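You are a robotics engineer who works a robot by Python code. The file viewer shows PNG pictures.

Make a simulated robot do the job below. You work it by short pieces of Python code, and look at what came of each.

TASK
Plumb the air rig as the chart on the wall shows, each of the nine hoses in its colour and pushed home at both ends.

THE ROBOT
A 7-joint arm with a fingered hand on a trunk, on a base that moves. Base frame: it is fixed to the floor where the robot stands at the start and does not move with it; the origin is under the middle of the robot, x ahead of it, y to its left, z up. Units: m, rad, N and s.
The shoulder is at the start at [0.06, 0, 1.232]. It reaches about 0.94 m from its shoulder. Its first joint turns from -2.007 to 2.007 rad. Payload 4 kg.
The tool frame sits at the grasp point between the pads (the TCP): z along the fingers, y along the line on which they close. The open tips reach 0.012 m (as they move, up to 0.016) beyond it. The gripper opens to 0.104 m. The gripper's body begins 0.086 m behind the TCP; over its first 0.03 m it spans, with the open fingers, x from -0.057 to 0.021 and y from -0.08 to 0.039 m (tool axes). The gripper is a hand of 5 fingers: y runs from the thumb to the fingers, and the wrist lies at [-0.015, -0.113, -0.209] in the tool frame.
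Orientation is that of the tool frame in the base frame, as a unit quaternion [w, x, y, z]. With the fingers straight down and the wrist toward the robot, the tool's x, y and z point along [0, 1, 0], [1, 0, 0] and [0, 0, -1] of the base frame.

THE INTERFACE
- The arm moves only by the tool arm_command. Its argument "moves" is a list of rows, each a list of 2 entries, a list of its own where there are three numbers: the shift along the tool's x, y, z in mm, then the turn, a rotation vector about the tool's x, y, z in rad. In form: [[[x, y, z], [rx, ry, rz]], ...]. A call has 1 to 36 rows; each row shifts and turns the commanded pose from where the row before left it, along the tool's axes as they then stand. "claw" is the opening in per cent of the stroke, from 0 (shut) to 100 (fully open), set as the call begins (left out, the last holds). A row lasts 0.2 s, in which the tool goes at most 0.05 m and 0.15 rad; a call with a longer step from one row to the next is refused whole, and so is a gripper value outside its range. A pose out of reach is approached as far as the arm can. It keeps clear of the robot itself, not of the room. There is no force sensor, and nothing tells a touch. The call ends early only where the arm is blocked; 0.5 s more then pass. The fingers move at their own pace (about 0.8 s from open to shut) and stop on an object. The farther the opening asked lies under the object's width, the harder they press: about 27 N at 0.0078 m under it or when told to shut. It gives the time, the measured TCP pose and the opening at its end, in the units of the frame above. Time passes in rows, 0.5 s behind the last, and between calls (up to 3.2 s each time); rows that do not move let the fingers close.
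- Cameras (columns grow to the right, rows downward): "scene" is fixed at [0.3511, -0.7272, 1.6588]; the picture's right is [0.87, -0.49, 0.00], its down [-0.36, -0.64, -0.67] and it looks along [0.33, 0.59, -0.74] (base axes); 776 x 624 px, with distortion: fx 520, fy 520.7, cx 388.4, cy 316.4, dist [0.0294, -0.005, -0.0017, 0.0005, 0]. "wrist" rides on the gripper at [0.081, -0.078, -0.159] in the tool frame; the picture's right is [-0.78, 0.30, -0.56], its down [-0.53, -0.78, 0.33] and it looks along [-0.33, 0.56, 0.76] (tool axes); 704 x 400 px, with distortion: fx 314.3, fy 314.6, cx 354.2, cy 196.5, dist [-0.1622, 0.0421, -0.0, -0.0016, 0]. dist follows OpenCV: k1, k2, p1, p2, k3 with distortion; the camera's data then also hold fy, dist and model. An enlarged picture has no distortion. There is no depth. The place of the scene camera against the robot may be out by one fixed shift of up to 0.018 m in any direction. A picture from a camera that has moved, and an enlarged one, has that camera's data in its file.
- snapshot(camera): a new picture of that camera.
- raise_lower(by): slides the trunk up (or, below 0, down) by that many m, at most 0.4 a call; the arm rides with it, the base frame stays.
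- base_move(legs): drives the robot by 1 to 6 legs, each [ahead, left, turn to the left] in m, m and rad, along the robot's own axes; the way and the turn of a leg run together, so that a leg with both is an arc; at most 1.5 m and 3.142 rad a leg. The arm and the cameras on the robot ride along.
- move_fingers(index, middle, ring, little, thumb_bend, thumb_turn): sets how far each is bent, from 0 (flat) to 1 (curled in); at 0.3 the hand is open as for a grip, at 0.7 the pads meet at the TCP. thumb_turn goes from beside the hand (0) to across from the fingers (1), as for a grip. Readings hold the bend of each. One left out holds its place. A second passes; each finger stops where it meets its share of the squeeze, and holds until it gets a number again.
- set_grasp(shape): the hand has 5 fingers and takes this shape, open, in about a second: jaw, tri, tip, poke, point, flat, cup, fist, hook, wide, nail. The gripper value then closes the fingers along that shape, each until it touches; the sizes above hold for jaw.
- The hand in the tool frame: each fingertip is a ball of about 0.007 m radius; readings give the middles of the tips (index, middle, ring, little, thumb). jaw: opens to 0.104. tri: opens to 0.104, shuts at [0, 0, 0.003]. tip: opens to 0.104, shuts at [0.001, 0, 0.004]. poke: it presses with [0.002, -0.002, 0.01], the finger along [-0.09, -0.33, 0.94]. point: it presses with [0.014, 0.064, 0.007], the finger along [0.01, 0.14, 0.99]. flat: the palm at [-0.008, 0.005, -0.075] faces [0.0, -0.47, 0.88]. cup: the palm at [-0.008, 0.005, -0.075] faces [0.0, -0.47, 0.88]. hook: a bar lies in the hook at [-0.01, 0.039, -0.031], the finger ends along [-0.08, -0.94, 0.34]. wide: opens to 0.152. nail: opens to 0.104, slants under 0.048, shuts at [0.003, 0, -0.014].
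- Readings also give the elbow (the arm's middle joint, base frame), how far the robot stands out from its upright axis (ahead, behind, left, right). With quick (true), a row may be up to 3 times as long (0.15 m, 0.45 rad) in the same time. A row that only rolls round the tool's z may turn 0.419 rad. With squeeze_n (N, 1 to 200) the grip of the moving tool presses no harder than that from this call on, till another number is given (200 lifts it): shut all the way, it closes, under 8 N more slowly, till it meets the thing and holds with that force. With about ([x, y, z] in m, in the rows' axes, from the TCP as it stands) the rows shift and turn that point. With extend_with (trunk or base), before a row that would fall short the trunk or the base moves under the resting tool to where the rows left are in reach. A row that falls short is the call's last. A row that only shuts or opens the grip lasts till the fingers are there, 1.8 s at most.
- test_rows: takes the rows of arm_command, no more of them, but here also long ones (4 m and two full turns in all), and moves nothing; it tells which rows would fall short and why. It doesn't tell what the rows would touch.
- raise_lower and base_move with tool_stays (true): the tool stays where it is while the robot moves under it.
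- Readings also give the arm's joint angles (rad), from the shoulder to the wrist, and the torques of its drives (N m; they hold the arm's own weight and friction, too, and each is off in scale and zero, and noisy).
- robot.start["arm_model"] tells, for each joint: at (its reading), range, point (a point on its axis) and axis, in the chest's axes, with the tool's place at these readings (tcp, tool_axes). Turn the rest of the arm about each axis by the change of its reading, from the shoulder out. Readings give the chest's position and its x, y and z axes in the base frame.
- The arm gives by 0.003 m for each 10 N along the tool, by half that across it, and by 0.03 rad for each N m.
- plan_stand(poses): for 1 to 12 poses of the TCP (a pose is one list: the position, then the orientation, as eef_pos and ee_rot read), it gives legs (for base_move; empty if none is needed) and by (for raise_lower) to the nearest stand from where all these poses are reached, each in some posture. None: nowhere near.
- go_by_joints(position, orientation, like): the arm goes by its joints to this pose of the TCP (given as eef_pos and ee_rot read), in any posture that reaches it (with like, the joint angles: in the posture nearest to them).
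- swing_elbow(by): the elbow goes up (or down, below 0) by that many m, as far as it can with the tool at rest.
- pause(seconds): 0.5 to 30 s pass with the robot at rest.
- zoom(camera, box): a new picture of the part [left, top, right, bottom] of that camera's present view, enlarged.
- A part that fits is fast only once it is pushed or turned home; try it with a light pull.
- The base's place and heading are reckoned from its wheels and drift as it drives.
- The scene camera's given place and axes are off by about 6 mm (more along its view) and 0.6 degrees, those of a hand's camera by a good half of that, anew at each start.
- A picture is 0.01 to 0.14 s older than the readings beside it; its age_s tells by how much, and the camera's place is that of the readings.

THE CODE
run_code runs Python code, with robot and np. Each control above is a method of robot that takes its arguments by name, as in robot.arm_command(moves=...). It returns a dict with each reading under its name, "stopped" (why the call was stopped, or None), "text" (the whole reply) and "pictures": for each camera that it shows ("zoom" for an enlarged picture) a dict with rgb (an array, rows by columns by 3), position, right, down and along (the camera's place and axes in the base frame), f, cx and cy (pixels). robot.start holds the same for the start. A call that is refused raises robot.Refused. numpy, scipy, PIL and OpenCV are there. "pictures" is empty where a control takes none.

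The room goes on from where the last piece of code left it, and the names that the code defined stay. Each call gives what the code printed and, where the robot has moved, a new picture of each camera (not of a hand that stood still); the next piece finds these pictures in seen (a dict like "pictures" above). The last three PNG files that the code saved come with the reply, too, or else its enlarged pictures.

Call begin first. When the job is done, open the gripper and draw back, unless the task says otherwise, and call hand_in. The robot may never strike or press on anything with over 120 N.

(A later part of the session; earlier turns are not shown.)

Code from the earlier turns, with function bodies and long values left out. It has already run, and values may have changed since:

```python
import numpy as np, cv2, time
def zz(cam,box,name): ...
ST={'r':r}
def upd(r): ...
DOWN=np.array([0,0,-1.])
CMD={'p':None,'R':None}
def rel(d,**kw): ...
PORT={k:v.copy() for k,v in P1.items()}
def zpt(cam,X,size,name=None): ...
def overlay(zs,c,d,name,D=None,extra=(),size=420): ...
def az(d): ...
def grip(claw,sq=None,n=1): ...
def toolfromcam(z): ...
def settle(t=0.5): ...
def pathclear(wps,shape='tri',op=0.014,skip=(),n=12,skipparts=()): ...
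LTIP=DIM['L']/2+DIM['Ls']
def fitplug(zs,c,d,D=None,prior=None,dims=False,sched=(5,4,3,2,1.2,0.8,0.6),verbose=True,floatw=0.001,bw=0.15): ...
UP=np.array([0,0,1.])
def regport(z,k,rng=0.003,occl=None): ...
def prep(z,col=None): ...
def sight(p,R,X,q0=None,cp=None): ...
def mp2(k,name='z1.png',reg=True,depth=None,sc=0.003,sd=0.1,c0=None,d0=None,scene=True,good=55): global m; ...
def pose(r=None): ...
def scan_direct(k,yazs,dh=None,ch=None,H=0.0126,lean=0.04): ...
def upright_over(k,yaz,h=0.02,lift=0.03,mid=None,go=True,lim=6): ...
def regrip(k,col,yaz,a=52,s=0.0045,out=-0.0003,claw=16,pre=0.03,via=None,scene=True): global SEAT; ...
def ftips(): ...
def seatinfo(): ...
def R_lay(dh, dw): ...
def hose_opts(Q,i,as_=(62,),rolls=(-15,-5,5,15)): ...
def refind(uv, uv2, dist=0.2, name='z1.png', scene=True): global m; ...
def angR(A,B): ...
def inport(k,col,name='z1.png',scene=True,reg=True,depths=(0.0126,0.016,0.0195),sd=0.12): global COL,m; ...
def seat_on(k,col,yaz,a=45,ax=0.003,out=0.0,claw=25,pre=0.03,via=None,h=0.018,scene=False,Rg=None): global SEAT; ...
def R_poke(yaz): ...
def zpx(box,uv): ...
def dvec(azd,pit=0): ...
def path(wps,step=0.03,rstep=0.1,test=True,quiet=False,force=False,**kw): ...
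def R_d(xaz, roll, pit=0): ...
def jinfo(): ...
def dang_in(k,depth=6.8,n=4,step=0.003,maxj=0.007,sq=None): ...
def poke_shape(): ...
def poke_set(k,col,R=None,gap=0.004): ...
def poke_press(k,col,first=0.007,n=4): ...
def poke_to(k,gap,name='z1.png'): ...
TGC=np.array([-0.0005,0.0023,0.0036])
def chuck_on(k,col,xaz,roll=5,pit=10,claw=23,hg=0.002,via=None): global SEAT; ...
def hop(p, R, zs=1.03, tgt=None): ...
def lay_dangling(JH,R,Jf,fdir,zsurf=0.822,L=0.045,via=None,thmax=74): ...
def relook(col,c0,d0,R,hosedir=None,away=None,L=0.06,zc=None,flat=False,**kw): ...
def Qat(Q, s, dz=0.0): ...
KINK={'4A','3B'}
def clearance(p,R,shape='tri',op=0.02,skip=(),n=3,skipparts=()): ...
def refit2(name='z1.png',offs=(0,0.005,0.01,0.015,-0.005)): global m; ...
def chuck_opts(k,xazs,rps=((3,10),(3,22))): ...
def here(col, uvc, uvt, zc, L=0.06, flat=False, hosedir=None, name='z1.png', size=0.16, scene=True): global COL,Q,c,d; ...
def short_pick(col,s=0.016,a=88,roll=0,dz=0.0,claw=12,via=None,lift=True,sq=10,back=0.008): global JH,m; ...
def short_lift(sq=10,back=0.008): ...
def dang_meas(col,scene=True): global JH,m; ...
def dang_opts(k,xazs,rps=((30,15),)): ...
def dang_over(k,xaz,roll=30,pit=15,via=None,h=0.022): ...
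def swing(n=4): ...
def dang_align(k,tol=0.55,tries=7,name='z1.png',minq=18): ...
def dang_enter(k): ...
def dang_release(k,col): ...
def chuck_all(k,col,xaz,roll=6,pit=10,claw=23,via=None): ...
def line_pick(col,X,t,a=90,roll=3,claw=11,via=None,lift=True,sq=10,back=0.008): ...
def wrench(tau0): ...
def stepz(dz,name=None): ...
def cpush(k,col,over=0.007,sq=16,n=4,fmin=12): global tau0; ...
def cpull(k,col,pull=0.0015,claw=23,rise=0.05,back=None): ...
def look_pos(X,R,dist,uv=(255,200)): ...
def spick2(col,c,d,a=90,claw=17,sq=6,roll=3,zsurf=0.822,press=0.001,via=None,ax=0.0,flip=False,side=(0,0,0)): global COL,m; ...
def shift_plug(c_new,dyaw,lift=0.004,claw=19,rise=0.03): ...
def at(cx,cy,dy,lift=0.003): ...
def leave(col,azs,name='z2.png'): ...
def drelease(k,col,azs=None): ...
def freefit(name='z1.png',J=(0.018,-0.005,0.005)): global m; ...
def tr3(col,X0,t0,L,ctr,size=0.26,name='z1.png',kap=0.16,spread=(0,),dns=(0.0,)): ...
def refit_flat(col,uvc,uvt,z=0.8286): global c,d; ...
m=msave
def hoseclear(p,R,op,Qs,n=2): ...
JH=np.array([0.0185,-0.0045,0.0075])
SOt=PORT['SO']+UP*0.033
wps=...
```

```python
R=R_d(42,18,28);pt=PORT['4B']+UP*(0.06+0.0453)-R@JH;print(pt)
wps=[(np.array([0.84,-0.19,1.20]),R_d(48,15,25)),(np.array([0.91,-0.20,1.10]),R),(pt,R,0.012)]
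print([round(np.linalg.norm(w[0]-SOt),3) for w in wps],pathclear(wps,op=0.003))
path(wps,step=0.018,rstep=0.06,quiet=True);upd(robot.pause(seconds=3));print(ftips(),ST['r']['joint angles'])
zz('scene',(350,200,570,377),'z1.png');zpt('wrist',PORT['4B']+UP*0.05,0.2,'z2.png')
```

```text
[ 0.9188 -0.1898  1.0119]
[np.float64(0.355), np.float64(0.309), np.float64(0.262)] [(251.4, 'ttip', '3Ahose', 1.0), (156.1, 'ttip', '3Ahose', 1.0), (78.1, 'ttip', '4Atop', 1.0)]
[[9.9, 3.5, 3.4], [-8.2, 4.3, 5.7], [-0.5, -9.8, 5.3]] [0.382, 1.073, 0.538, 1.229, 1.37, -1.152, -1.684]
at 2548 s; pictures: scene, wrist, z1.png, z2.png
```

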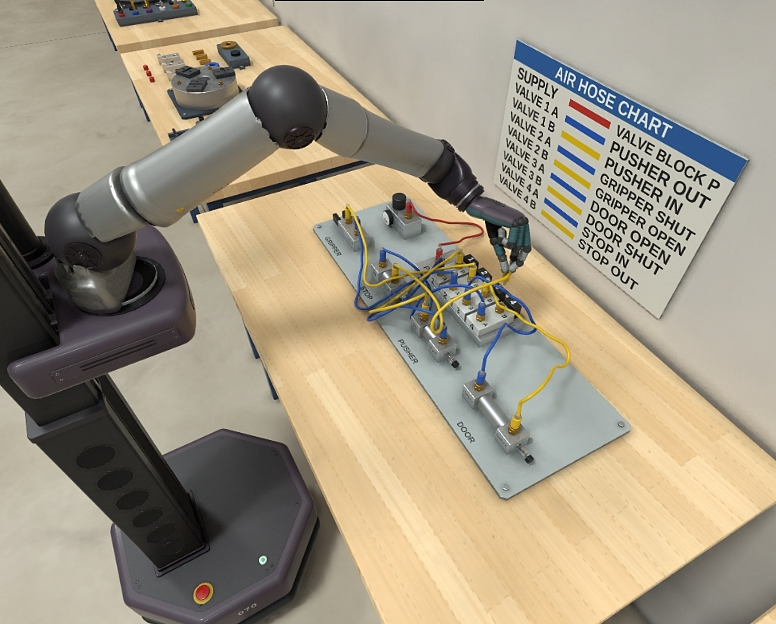

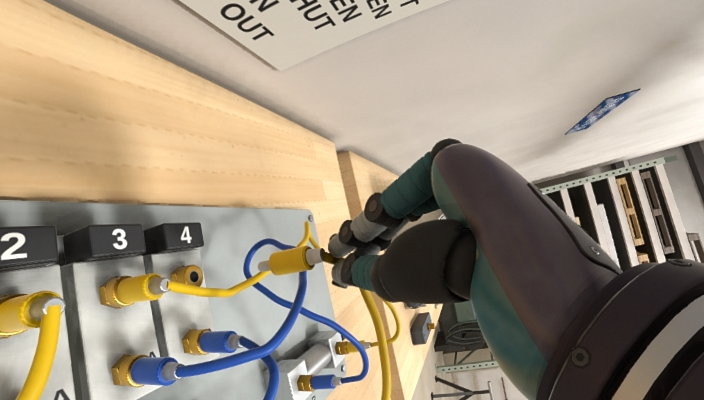

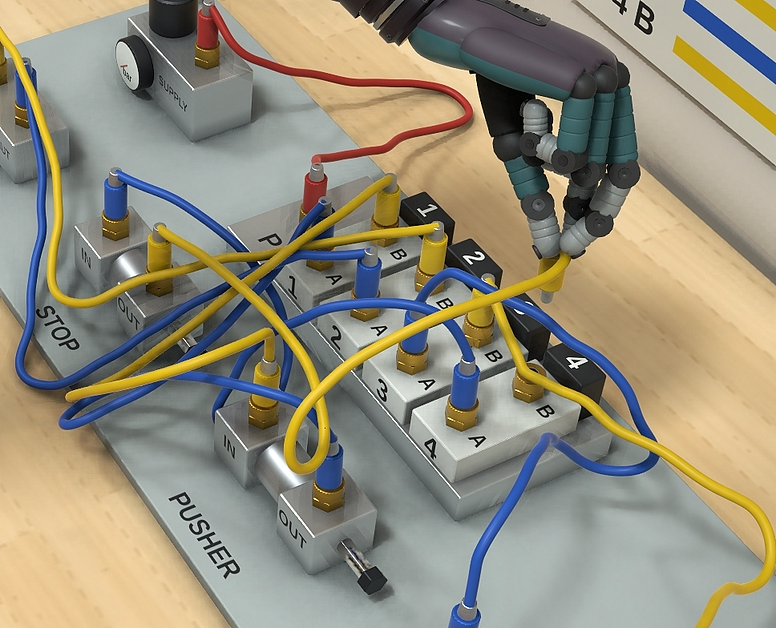

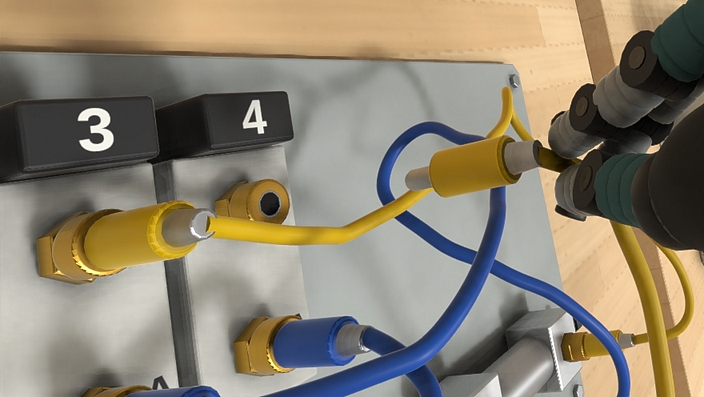

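```python
COL='y'; pm,Rm=pose(); mp2('4B',c0=pm+Rm@JH+DOWN*0.020,d0=DOWN,sc=0.003,sd=0.08,good=45); jinfo()
```

```text
t=2547.4 inl [36, 75] reg 4.3 [-1.2 -0.1 -0.1] hand [ 26.9 -12.   23.8] TIP [-2.8 -0.8 60.6] tilt [-0.  -0.9] open 0.0001
   junction in hand [17.1 -6.2  5.9] [[9.9, 3.5, 3.4], [-8.2, 4.3, 5.7], [-0.5, -9.8, 5.3]]
at 2549 s; pictures: z1.png
```

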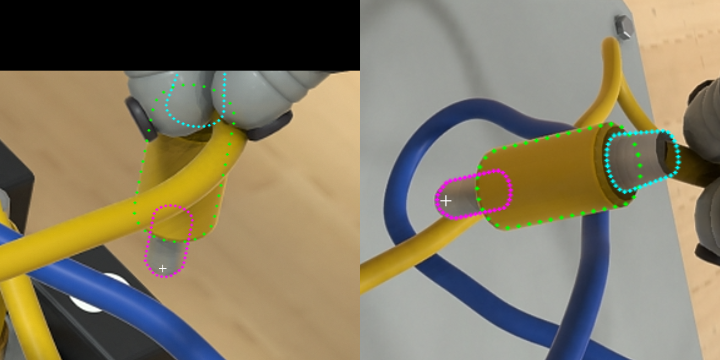

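```python
e=PORT['4B']+np.array([0.003,0,0.014])-m['tip']
path([(CMD['p']+[e[0],e[1],-0.01],None,0.004),(CMD['p']+e,None,0.005)],test=False,quiet=True);upd(robot.pause(seconds=4))
mp2('4B',sc=0.003,sd=0.08,good=45);jinfo()
zz('scene',(400,230,570,367),'z2.png');zpt('wrist',PORT['4B']+UP*0.03,0.16,'z3.png')
```

```text
at [ 0.9256 -0.1917  0.9683] err mm [ 1.  -2.8  3. ] rad [-0.006 -0.007 -0.001] open 0.0001
  t=2555.3 inl [37, 87] reg 4.0 [-1.7 -0.2 -0.1] hand [ 27.2 -12.5  22.7] TIP [ 3.8 -2.  16.2] tilt [ 0.2 -1. ] open 0.0001
   junction in hand [17.4 -6.8  4.8] [[9.9, 3.5, 3.4], [-8.2, 4.3, 5.7], [-0.5, -9.8, 5.3]]
at 2555 s; pictures: scene, wrist, z1.png, z2.png, z3.png
```

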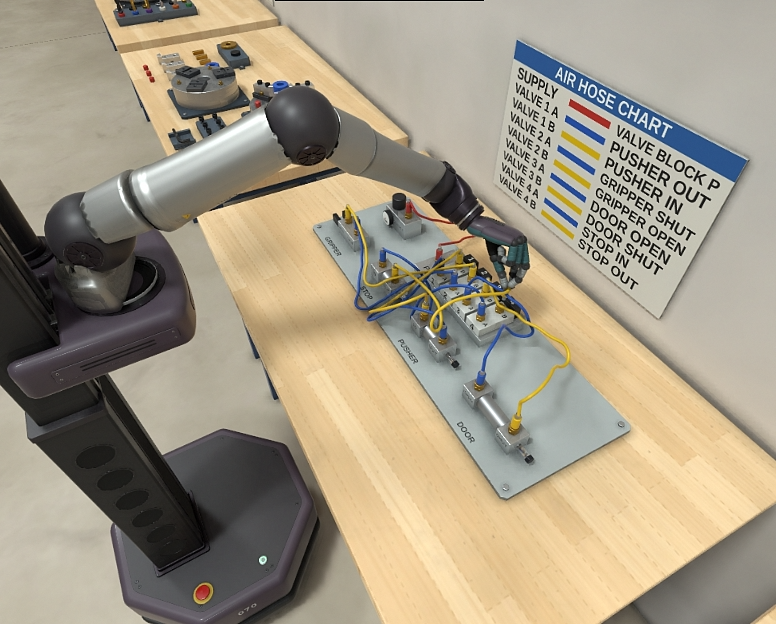

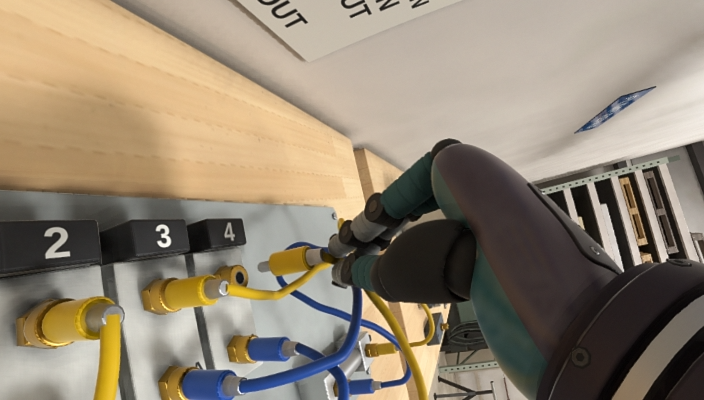

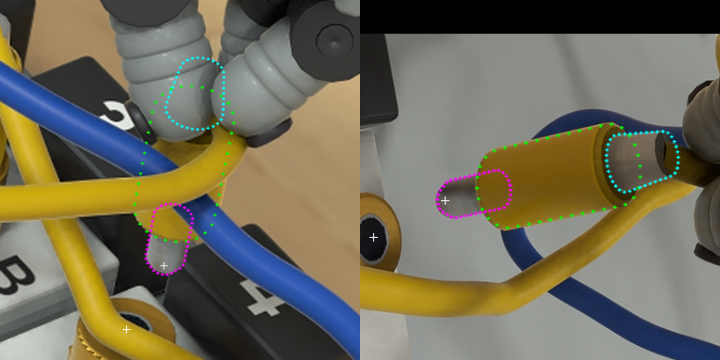

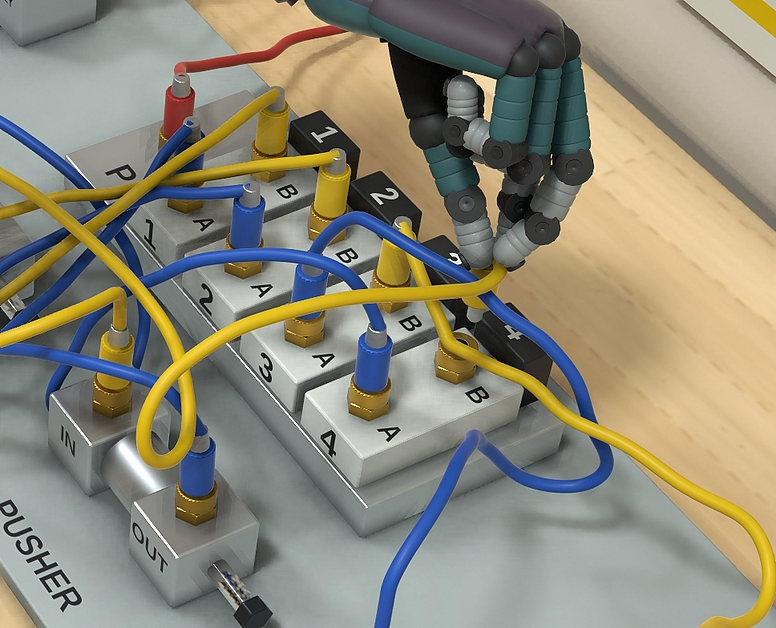

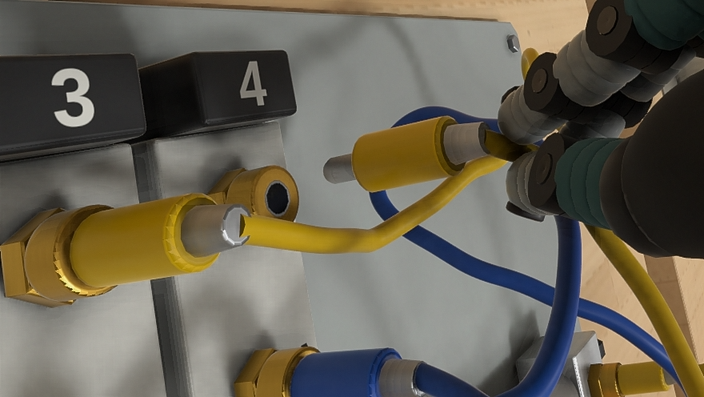

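```python
ok=dang_align('4B');print(ok);jinfo()
zpt('scene',PORT['4B']+UP*0.025,0.12,'z2.png');zpt('wrist',PORT['4B']+UP*0.015,0.09,'z3.png')
```

```text
at [ 0.9222 -0.1901  0.9565] err mm [ 1.4 -3.2  3.4] rad [-0.006 -0.007 -0.001] open 0.0001
  t=2562.4 inl [36, 82] reg 3.2 [-0.8 -0.2  0.4] hand [ 26.5 -12.   24.7] TIP [-0.2  0.7  3.8] tilt [ 0.2 -0.7] open 0.0001
at [ 0.9212 -0.1903  0.9555] err mm [ 0.2 -2.9  4.2] rad [-0.004 -0.006  0.   ] open 0.0001
  t=2567.1 inl [36, 96] reg 3.3 [-0.4 -0.1  0.1] hand [ 26.8 -12.3  24. ] TIP [-0.9 -0.3  2.9] tilt [ 0.1 -0.3] open 0.0001
at [ 0.9212 -0.1904  0.9555] err mm [-0.4 -3.2  5. ] rad [-0.005 -0.004  0.   ] open 0.0001
  t=2571.5 inl [42, 94] reg 3.2 [ 0.2  0.2 -0.6] hand [ 26.7 -12.4  24.1] TIP [-0.6  0.7  1.6] tilt [ 0.1 -0.4] open 0.0001
  t=2576.3 inl [40, 80] reg 3.3 [-0.3  0.1 -0.4] hand [ 26.7 -12.3  24.1] TIP [0.4 0.4 2.1] tilt [ 0.1 -0.6] open 0.0001
at [ 0.9222 -0.1905  0.9541] err mm [ 0.5 -2.5  3.2] rad [-0.005 -0.004  0.   ] open 0.0001
  t=2580.7 inl [36, 80] reg 3.3 [-0.4  0.2 -0.6] hand [ 26.7 -12.3  24.1] TIP [0.1 0.1 2.2] tilt [ 0.1 -0.9] open 0.0001
True
   junction in hand [16.9 -6.5  6.2] [[9.9, 3.5, 3.4], [-8.2, 4.3, 5.7], [-0.5, -9.8, 5.3]]
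at 2581 s; pictures: scene, wrist, z1.png, z2.png, z3.png
```

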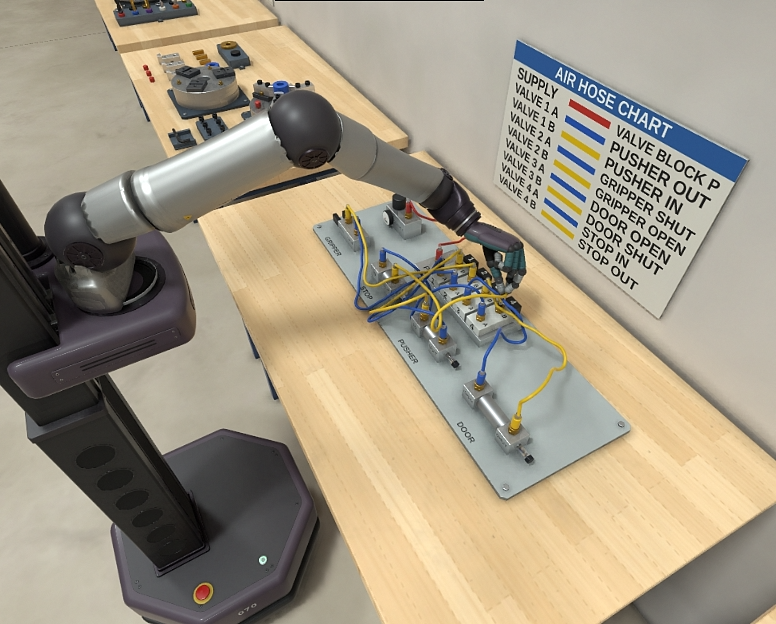

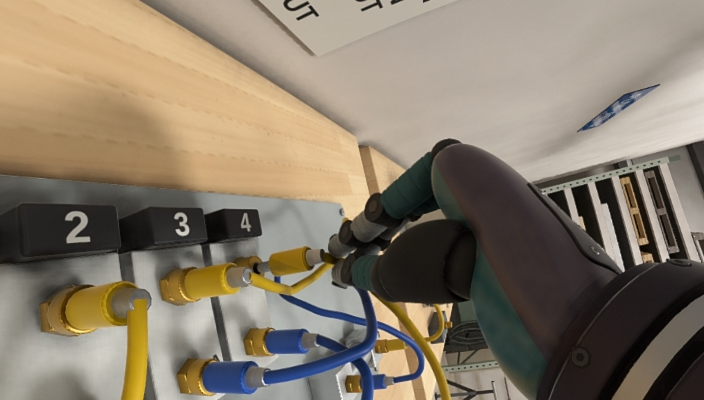

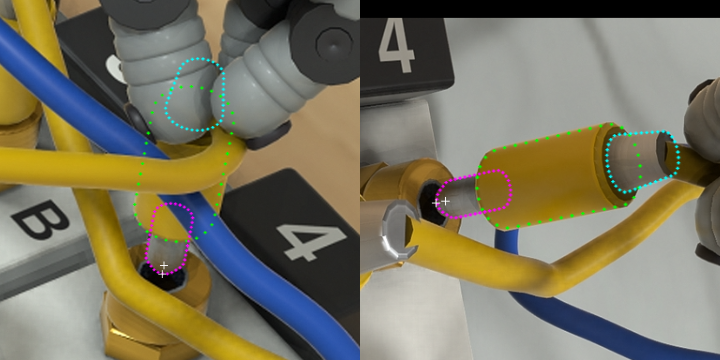

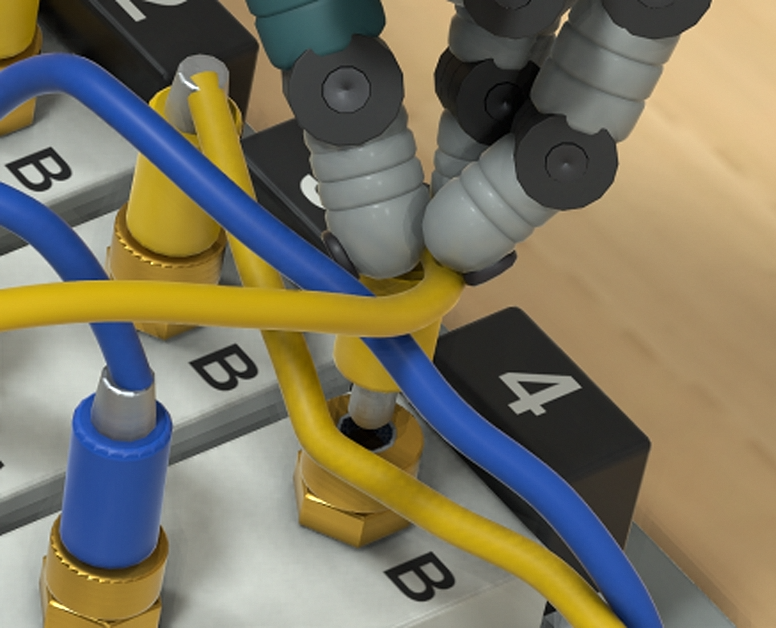

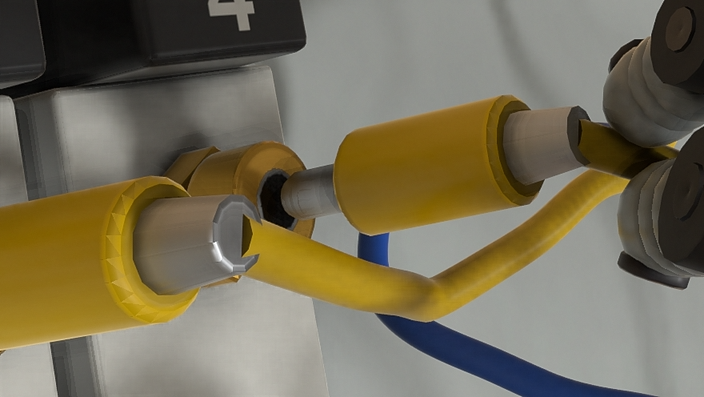

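```python
ok=dang_enter('4B');print(ok)
zpt('scene',PORT['4B']+UP*0.025,0.12,'s.png');
```

```text
at [ 0.9216 -0.1893  0.9483] err mm [-0.1 -1.3  4.1] rad [-0.005 -0.008  0.002] open 0.0001
  t=2582.4 inl [27, 82] reg 3.5 [-0.6 -0.1  0.1] hand [ 26.3 -12.5  21.3] TIP [-0.2 -0.5 -2.6] tilt [ 0.2 -3.4] open 0.0001
   junction in hand [17.1 -7.4  2.9] [[9.9, 3.5, 3.4], [-8.2, 4.3, 5.7], [-0.5, -9.8, 5.3]]
at [ 0.9219 -0.1916  0.9463] err mm [ 0.  -1.2  5.1] rad [-0.008 -0.008 -0.   ] open 0.0001
  t=2583.6 inl [15, 81] reg 3.3 [-1.2 -0.2  0. ] hand [ 26.4 -13.3  19. ] TIP [-0.2 -0.3 -3.2] tilt [ 0.5 -3. ] open 0.0001
   junction in hand [17.1 -8.1  0.7] [[9.5, 3.8, 4.0], [-8.2, 4.3, 5.7], [-0.5, -9.8, 5.3]]
at [ 0.9231 -0.1943  0.9423] err mm [ 0.9 -1.8  4.1] rad [-0.008 -0.008 -0.   ] open 0.0001
  t=2584.9 inl [16, 89] reg 3.1 [ 0.  -0.6  1.7] hand [ 27.2 -14.7  16.5] TIP [-0.3 -0.8 -2. ] tilt [-0.8 -3. ] open 0.0001
   junction in hand [18.1 -9.2 -1.9] [[9.5, 3.8, 4.0], [-8.2, 4.3, 5.7], [-0.5, -9.8, 5.3]]
at [ 0.9228 -0.1954  0.9414] err mm [ 1.1 -0.8  6.2] rad [-0.008 -0.008 -0.   ] open 0.0001
  t=2586.2 inl [1, 96] reg 3.1 [-0.7 -0.8  2. ] hand [ 27.7 -16.1  11.4] TIP [-0.1  1.7 -0.3] tilt [-0.  -2.9] open 0.0001
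   junction in hand [ 18.5 -10.8  -6.9] [[9.9, 1.7, 4.3], [-6.8, 4.0, 5.0], [0.2, -11.0, 5.5]]
False
at 2587 s; pictures: scene, wrist, z2.png, z3.png, s.png
```

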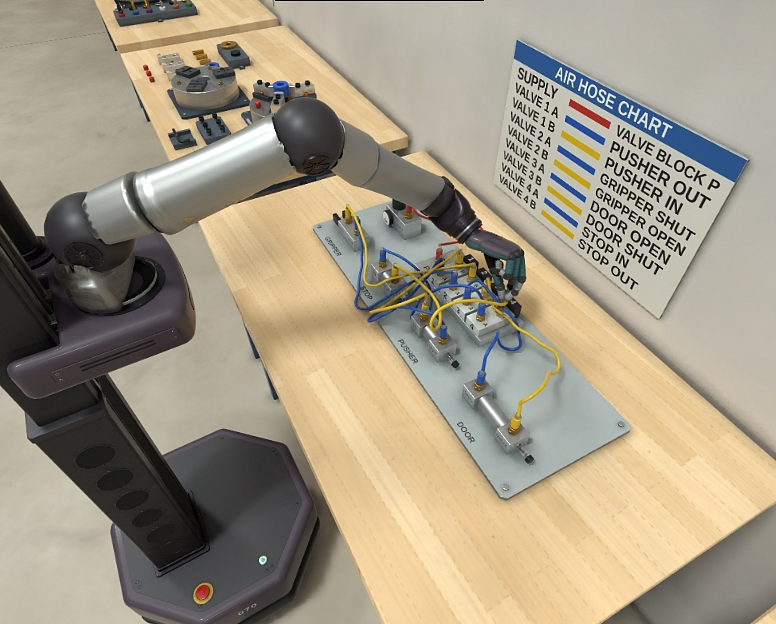

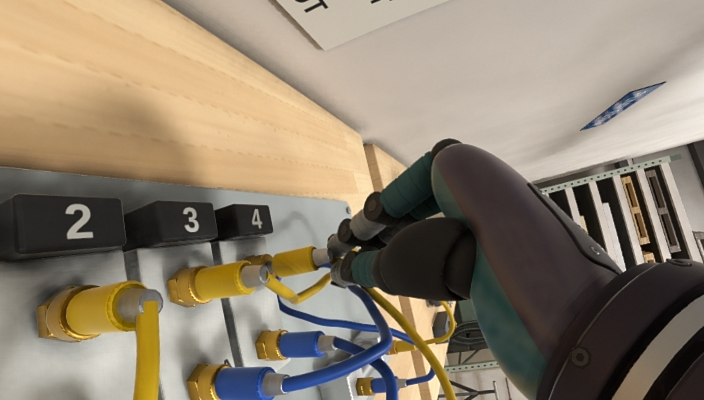

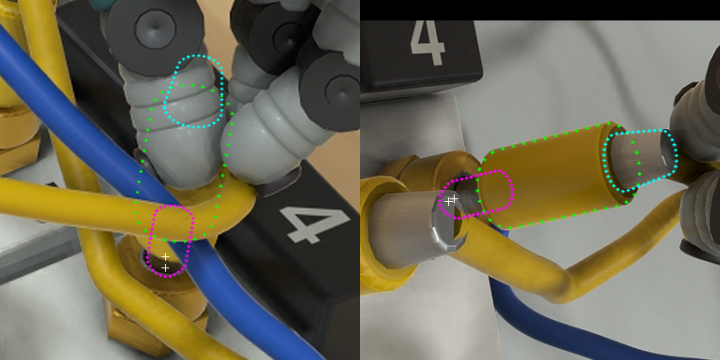

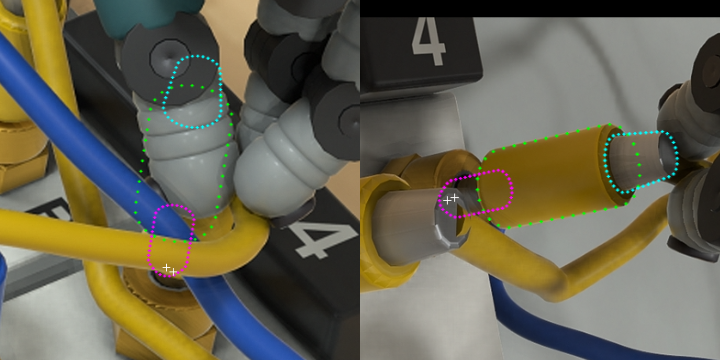

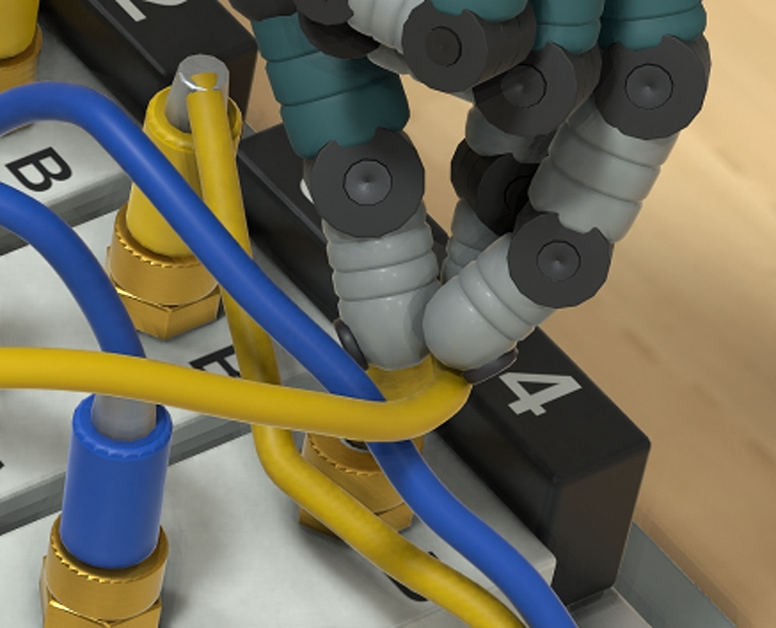

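```python
zpt('wrist',PORT['4B']+UP*0.008,0.05,'z1.png');zpt('wrist',PORT['4B']+UP*0.045,0.06,'z2.png');zpt('scene',PORT['4B']+UP*0.018,0.06,'z3.png');print(ftips(),ST['r']['opening'],(pose()[0]-PORT['4B'])*1000)
```

```text
[[9.9, 1.7, 4.3], [-6.8, 4.0, 5.0], [0.2, -11.0, 5.5]] 0.0001 [ -3.8123 -15.4831  50.6208]
at 2587 s; pictures: z1.png, z2.png, z3.png
```

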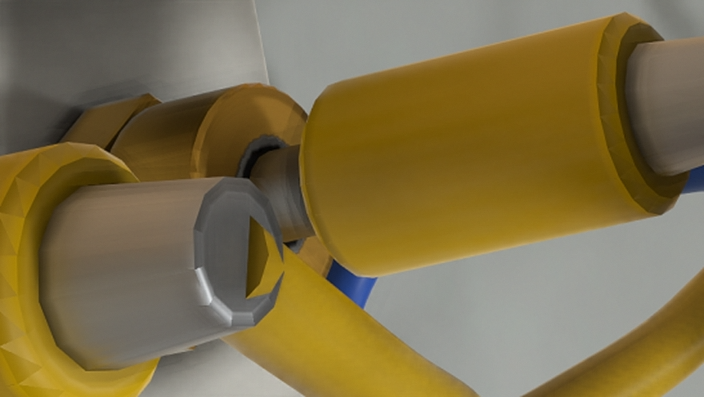

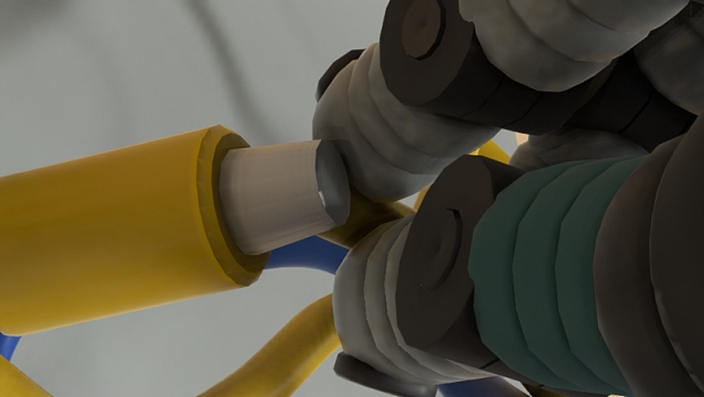

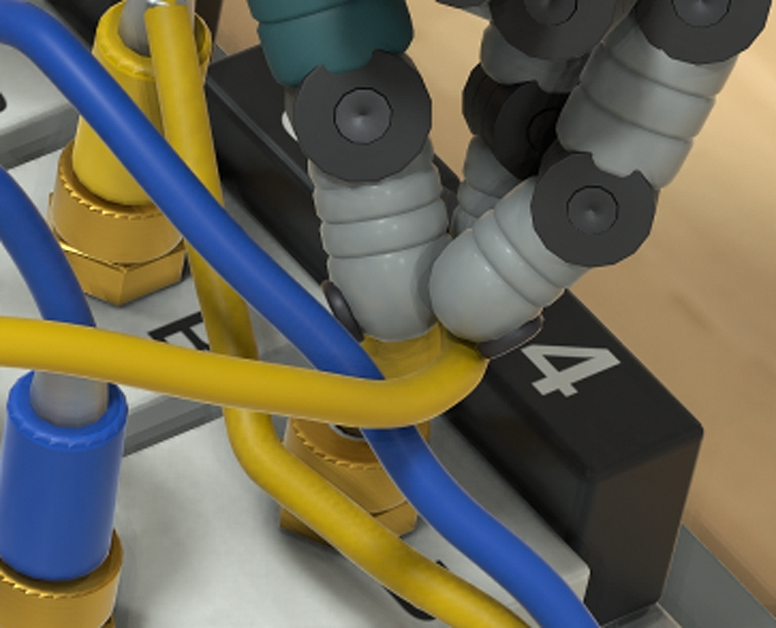

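```python
def wfit(k,col,tilts=(-6,-3,0,3,6),hs=(0.0225,),name='z1.png'):
    global m
    P=PORT[k];zw=prep(zpt('wrist',P+UP*0.02,0.09),col);sh,rs_=regport(zw,k);print('reg',np.round(sh*1000,1),round(rs_,1))
    if rs_>2.3: zw['position']=zw['position']+sh;zw['exact']=True
    out=[]
    def prior(cc,dd):
        x=cc+dd*((P[2]-0.001-cc[2])/dd[2]);return np.r_[(x-P)[:2]/0.0002,dd[:2]/0.5]
    for ty in tilts:
      for h in hs:
        d0=np.array([0,np.sin(np.radians(ty)),-1.]);d0/=np.linalg.norm(d0);c0=P-d0*h
        c2,d2,q=fitplug([zw],c0,d0,sched=(2.0,1.2,0.7,0.5),bw=0.2,verbose=False,prior=prior)
        print('  ',ty,q,'H %.1f'%((c2[2]-P[2])*1000),np.round(np.degrees(d2[:2]),1));out.append((q[0],c2,d2))
    q,c2,d2=max(out,key=lambda o:o[0]);pt,Rt=toolfromcam(zw)
    m=dict(c=c2,d=d2,ch=Rt.T@(c2-pt),dh=Rt.T@d2,pt=pt,Rt=Rt,q=[q],Z=[zw],tip=c2+d2*LTIP,err=(c2+d2*LTIP-P)*1000,h=(c2[2]-P[2])*1000)
    overlay([zw],c2,d2,name,extra=[P],size=600);jinfo()
wfit('4B','y')
```

```text
reg [-0.7 -0.8  2. ] 3.1
   -6 [89] H 24.9 [-0.8 -6.9]
   -3 [89] H 24.9 [-0.8 -6.9]
   0 [101] H 23.4 [-0.5 -1. ]
   3 [99] H 23.4 [-0.5 -1. ]
   6 [100] H 23.4 [-0.5 -1. ]
   junction in hand [17.5 -8.7 -4.1] [[9.9, 1.7, 4.3], [-6.8, 4.0, 5.0], [0.2, -11.0, 5.5]]
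at 2587 s; pictures: z1.png
```

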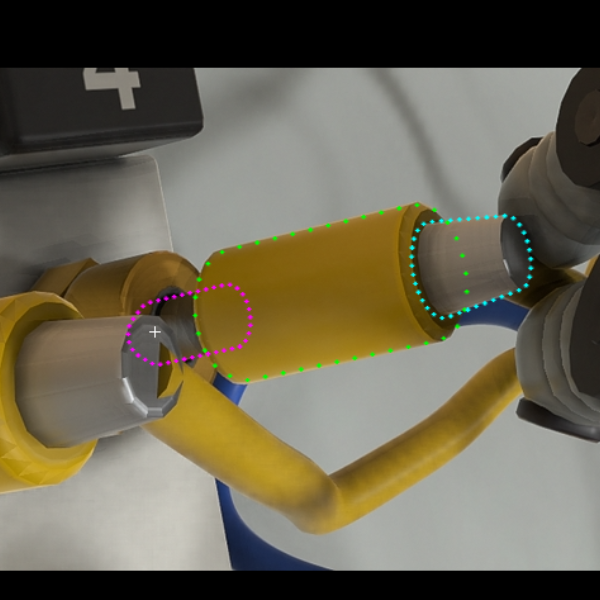

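```python
for k in ('4B','3B','4A','3A','2B'):
    zw=prep(zpt('wrist',PORT[k]+UP*0.0,0.09),'y');sh,rs_=regport(zw,k);print(k,np.round(sh*1000,1),round(rs_,1),np.round(zw['position'],4))
zw=zpt('wrist',PORT['4B']+UP*0.002,0.035,'z1.png')
```

```text
4B [-0.7 -0.8  2. ] 3.1 [ 0.9376 -0.0187  1.0117]
3B [-0.6  0.  -0.3] 3.1 [ 0.9376 -0.0187  1.0117]
4A [-0.5  0.2 -0.8] 3.1 [ 0.9376 -0.0187  1.0117]
3A [-0.4  0.2 -0.8] 3.0 [ 0.9376 -0.0187  1.0117]
2B [-0.5  0.5 -1.5] 3.4 [ 0.9376 -0.0187  1.0117]
at 2587 s; pictures: z1.png
```

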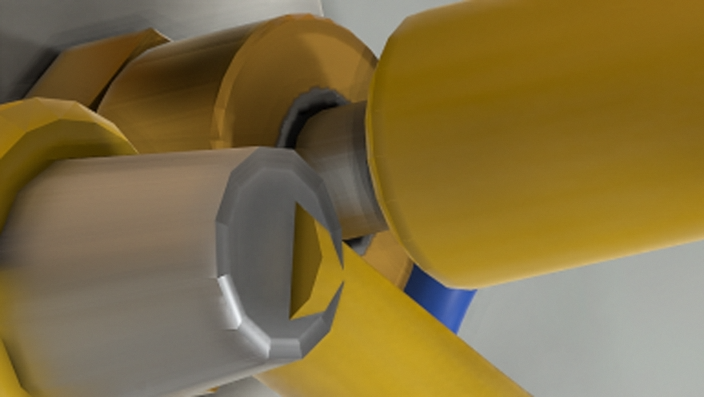

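```python
_regport0=regport
def regport(z,k,rng=0.003,occl=None):
    if k=='4B' and USEALT:
        S=[];
        for kk in ('3B','4A','3A'):
            zw=prep(zpt('wrist',PORT[kk],0.09),'y');sh,rs_=_regport0(zw,kk)
            if rs_>2.5: S.append(zw['position']+sh)
        if S: return np.median(S,axis=0)-z['position'],3.0
    return _regport0(z,k,rng,occl)
USEALT=True
wfit('4B','y',tilts=(-6,-2,2,6),hs=(0.0205,))
```

```text
reg [-0.5  0.2 -0.7] 3.0
   -6 [89] H 21.1 [-1.  -6.4]
   -2 [99] H 19.9 [-0.7 -0.3]
   2 [97] H 19.9 [-0.6 -0.3]
   6 [92] H 19.7 [-0.6  0.3]
   junction in hand [17.  -8.1 -2.5] [[9.9, 1.7, 4.3], [-6.8, 4.0, 5.0], [0.2, -11.0, 5.5]]
at 2587 s; pictures: z1.png
```

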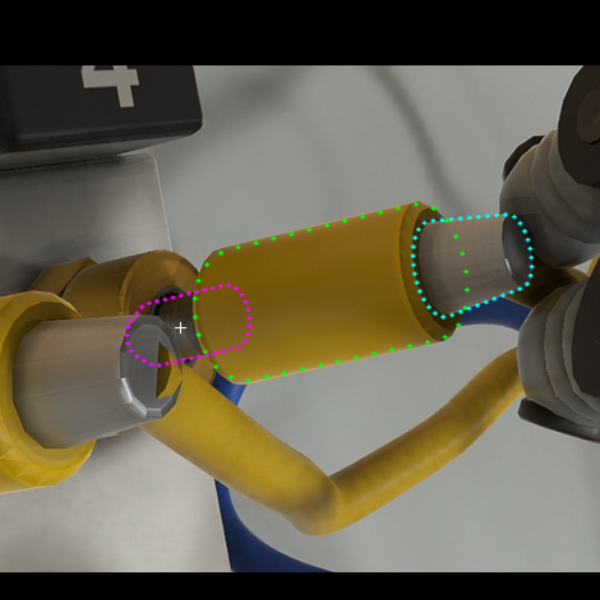

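```python
grip(7);settle();wfit('4B','y',tilts=(-2,2),hs=(0.0195,),name='z1.png')
grip(14);settle();wfit('4B','y',tilts=(-2,2),hs=(0.0195,),name='z2.png');zpt('scene',PORT['4B']+UP*0.035,0.14,'z3.png');print(ST['r']['opening'])
```

```text
reg [-0.5 -0.  -0.1] 3.0
   -2 [89] H 19.8 [ 0.5 -1.5]
   2 [89] H 19.8 [ 0.5 -1.5]
   junction in hand [16.2 -8.3 -4.9] [[8.4, 10.4, 3.8], [-8.6, 11.2, 4.0], [0.4, -12.1, 2.7]]
reg [-0.4 -0.  -0. ] 3.0
   -2 [89] H 19.1 [-0.5  2.3]
   2 [90] H 19.1 [-0.5  2.4]
   junction in hand [15.4 -6.3 -2.8] [[8.5, 15.2, 3.8], [-9.0, 13.7, 3.9], [-0.4, -15.0, 3.3]]
0.0142
at 2590 s; pictures: scene, wrist, z1.png, z2.png, z3.png
```

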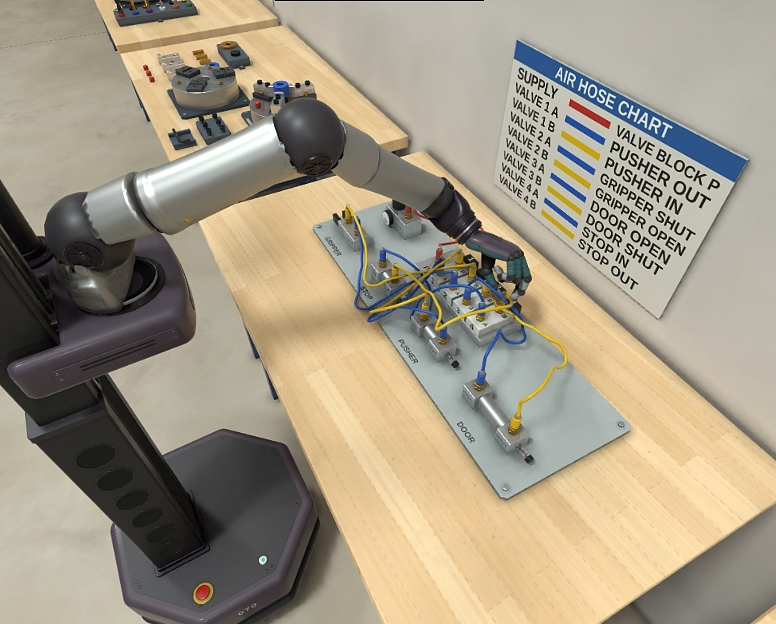

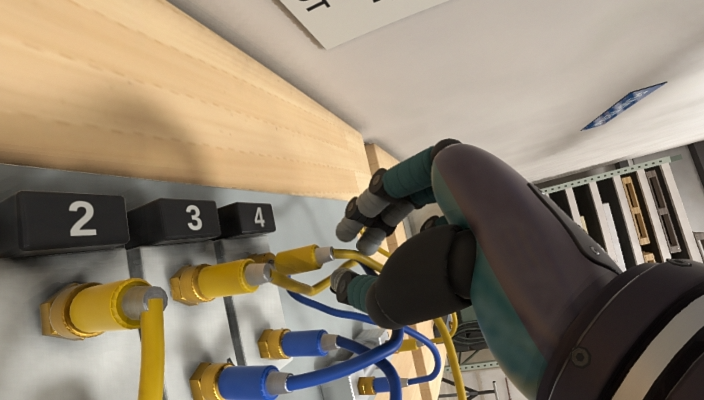

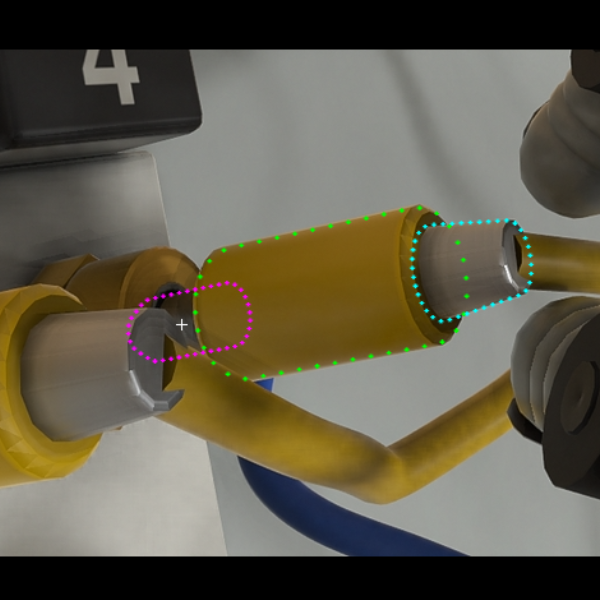

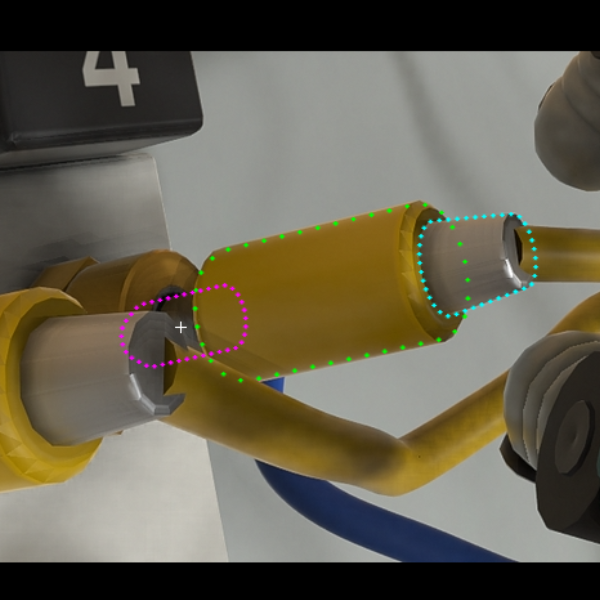

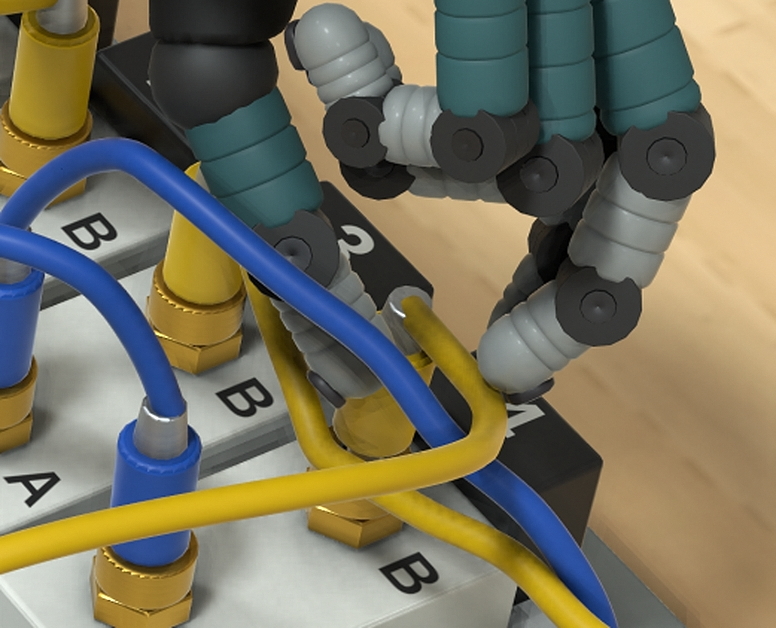

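```python
bz=CMD['R'][:,2].copy()
path([(CMD['p']-bz*0.010+UP*0.004,None,0.002),(CMD['p']-bz*0.016+UP*0.035,None,0.004)],test=False,quiet=True);upd(robot.pause(seconds=1.5))
inport('4B','y','z1.png',depths=(0.0185,),sd=0.2);KINK.add('4B')
a0=az(-CMD['R'][:,0]);xa=leave('y',(-150,-120,-90,-60));zpt('scene',PORT['4B']+UP*0.035,0.16,'z3.png');
```

```text
at [ 0.9216 -0.1862  0.9876] err mm [-2.1 -0.1  4. ] rad [-0.006 -0.007  0.001] open 0.0153
  t=2595.3 inl [54, 80] reg 3.0 [ 0.2  0.3 -0.7] hand [ 43.7 -22.2  60.3] H 19.1 tilt [-0.1  0.3] open 0.0152
  hose leaves toward az -140 pitch -29 score 0.54 -> xaz 57
at 2595 s; pictures: scene, wrist, z1.png, z2.png, z3.png
```

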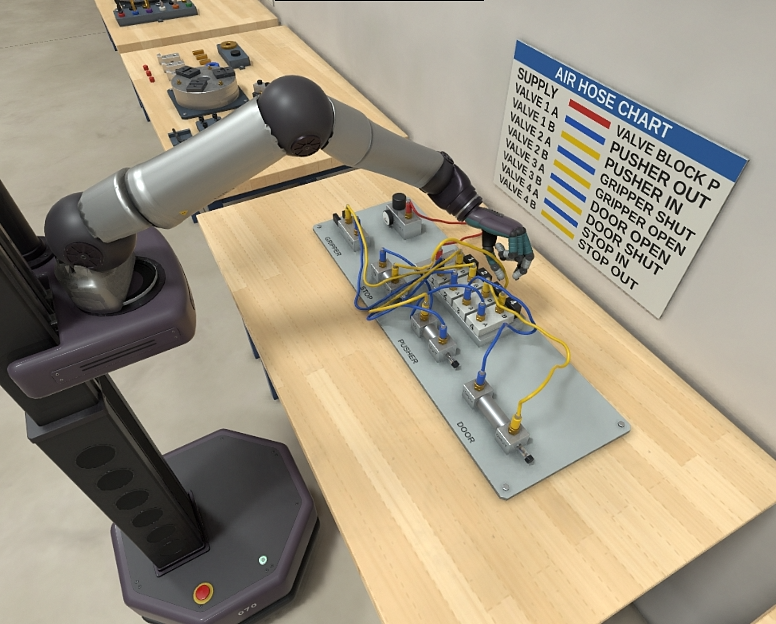

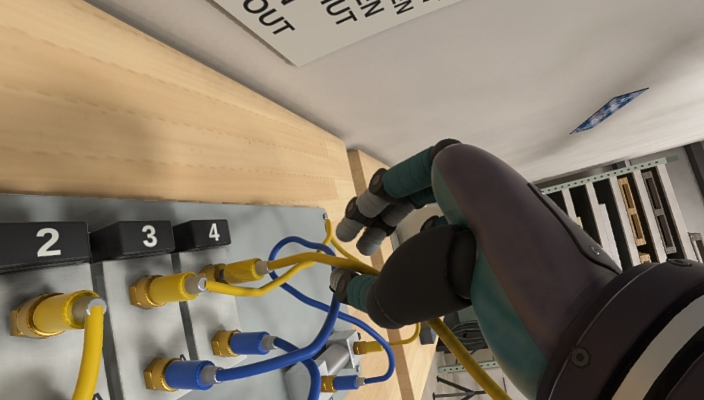

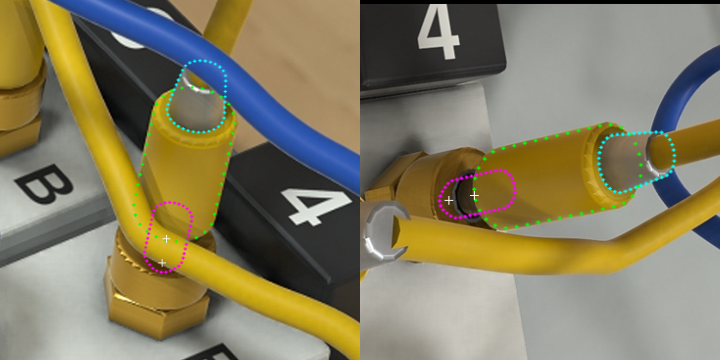

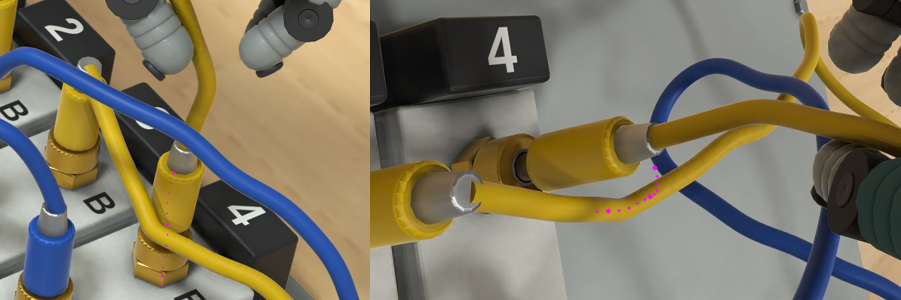

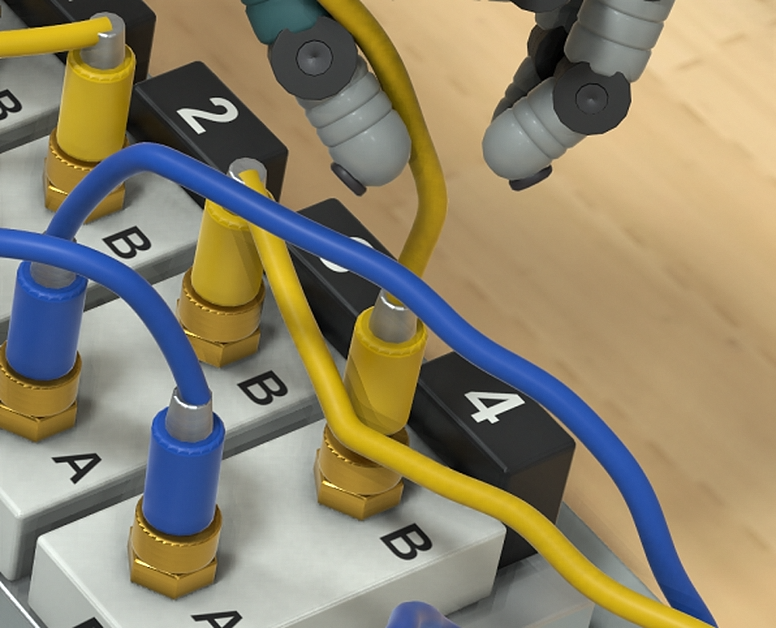

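```python
msave=dict(m);P=PORT['4B']
Qy,s_=tr3('y',PORT['3B']+UP*0.033,dvec(-105,0),0.09,P+UP*0.03,size=0.2,name='z1.png',spread=(-20,0,20),dns=(0,0.3));print(s_.mean());print(np.round((Qy-P)*1000,0)[::2].tolist())
for xaz in (-10,0,8,16):
  for roll,pit in ((6,10),(6,20),(0,15)):
    R=R_d(xaz,roll,pit);p=P+UP*0.021-R@TGC
    print(xaz,roll,pit,clearance(p,R,op=0.024,n=1,skip=('4B',)),clearance(p-UP*0.008,R,op=0.012,n=1,skip=('4B',)),sight(p,R,P+UP*0.003),hoseclear(p,R,0.024,{'y':Qy},3))
zz('scene',(350,200,570,377),'z2.png');
```

```text
0.8242511150331806
[[-0.0, 47.0, 35.0], [-2.0, 40.0, 31.0], [-4.0, 33.0, 27.0], [-5.0, 26.0, 24.0], [-6.0, 20.0, 19.0], [-6.0, 14.0, 14.0], [-5.0, 7.0, 9.0], [-3.0, 0.0, 6.0], [-1.0, -7.0, 3.0], [1.0, -14.0, 3.0], [3.0, -22.0, 4.0], [4.0, -29.0, 6.0]]
-10 6 10 [(9.2, 'tdip', '3Btop')] [(11.1, 'tdip', '3Bplug')] (1, 'mtip', 0.06) [(np.float64(-1.7), 'ttip', 'y'), (np.float64(3.3), 'tdip', 'y'), (np.float64(7.4), 'itip', 'y')]
-10 6 20 [(10.6, 'tdip', '3Btop')] [(12.2, 'tdip', '3Bplug')] (2, 'mtip', None) [(np.float64(-1.9), 'ttip', 'y'), (np.float64(5.3), 'tdip', 'y'), (np.float64(6.0), 'itip', 'y')]
-10 0 15 [(12.7, 'tdip', '3Btop')] [(13.1, 'itip', 'sol')] (1, 'mtip', None) [(np.float64(-1.4), 'ttip', 'y'), (np.float64(5.0), 'itip', 'y'), (np.float64(7.2), 'tdip', 'y')]
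0 6 10 [(7.1, 'tdip', '3Btop')] [(9.5, 'tdip', '3Bplug')] (0, 'mtip', 0.5) [(np.float64(-5.3), 'ttip', 'y'), (np.float64(-0.5), 'tdip', 'y'), (np.float64(8.5), 'itip', 'y')]
0 6 20 [(7.4, 'tdip', '3Btop')] [(9.6, 'tdip', '3Bplug')] (1, 'mtip', None) [(np.float64(-5.6), 'ttip', 'y'), (np.float64(0.8), 'tdip', 'y'), (np.float64(7.1), 'itip', 'y')]
0 0 15 [(10.1, 'tdip', '3Btop')] [(11.8, 'itip', 'sol')] (0, 'mtip', 0.14) [(np.float64(-5.2), 'ttip', 'y'), (np.float64(3.6), 'tdip', 'y'), (np.float64(6.1), 'itip', 'y')]
8 6 10 [(6.9, 'tdip', '3Btop')] [(9.2, 'tdip', '3Bplug')] (0, 'mtip', 0.63) [(np.float64(-8.2), 'ttip', 'y'), (np.float64(-2.3), 'tdip', 'y'), (np.float64(9.7), 'itip', 'y')]
8 6 20 [(6.2, 'tdip', '3Btop')] [(8.5, 'tdip', '3Bplug')] (1, 'mtip', 0.3) [(np.float64(-8.5), 'ttip', 'y'), (np.float64(-2.0), 'tdip', 'y'), (np.float64(8.4), 'itip', 'y')]
8 0 15 [(9.2, 'tdip', '3Btop')] [(11.0, 'itip', 'sol')] (0, 'mtip', 0.44) [(np.float64(-8.1), 'ttip', 'y'), (np.float64(1.5), 'tdip', 'y'), (np.float64(7.4), 'itip', 'y')]
16 6 10 [(8.1, 'tdip', '3Btop')] [(9.8, 'tdip', '3Bplug')] (0, 'mtip', 0.73) [(np.float64(-10.8), 'ttip', 'y'), (np.float64(-2.3), 'tdip', 'y'), (np.float64(10.9), 'mtip', 'y')]
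16 6 20 [(6.5, 'tdip', '3Btop')] [(8.3, 'tdip', '3Bplug')] (1, 'mtip', 0.56) [(np.float64(-11.0), 'ttip', 'y'), (np.float64(-3.5), 'tdip', 'y'), (np.float64(9.8), 'itip', 'y')]
16 0 15 [(9.5, 'tdip', '3Btop')] [(10.4, 'itip', 'sol')] (0, 'mtip', 0.62) [(np.float64(-9.5), 'ttip', 'y'), (np.float64(0.6), 'tdip', 'y'), (np.float64(8.8), 'itip', 'y')]
at 2595 s; pictures: z1.png, z2.png
```

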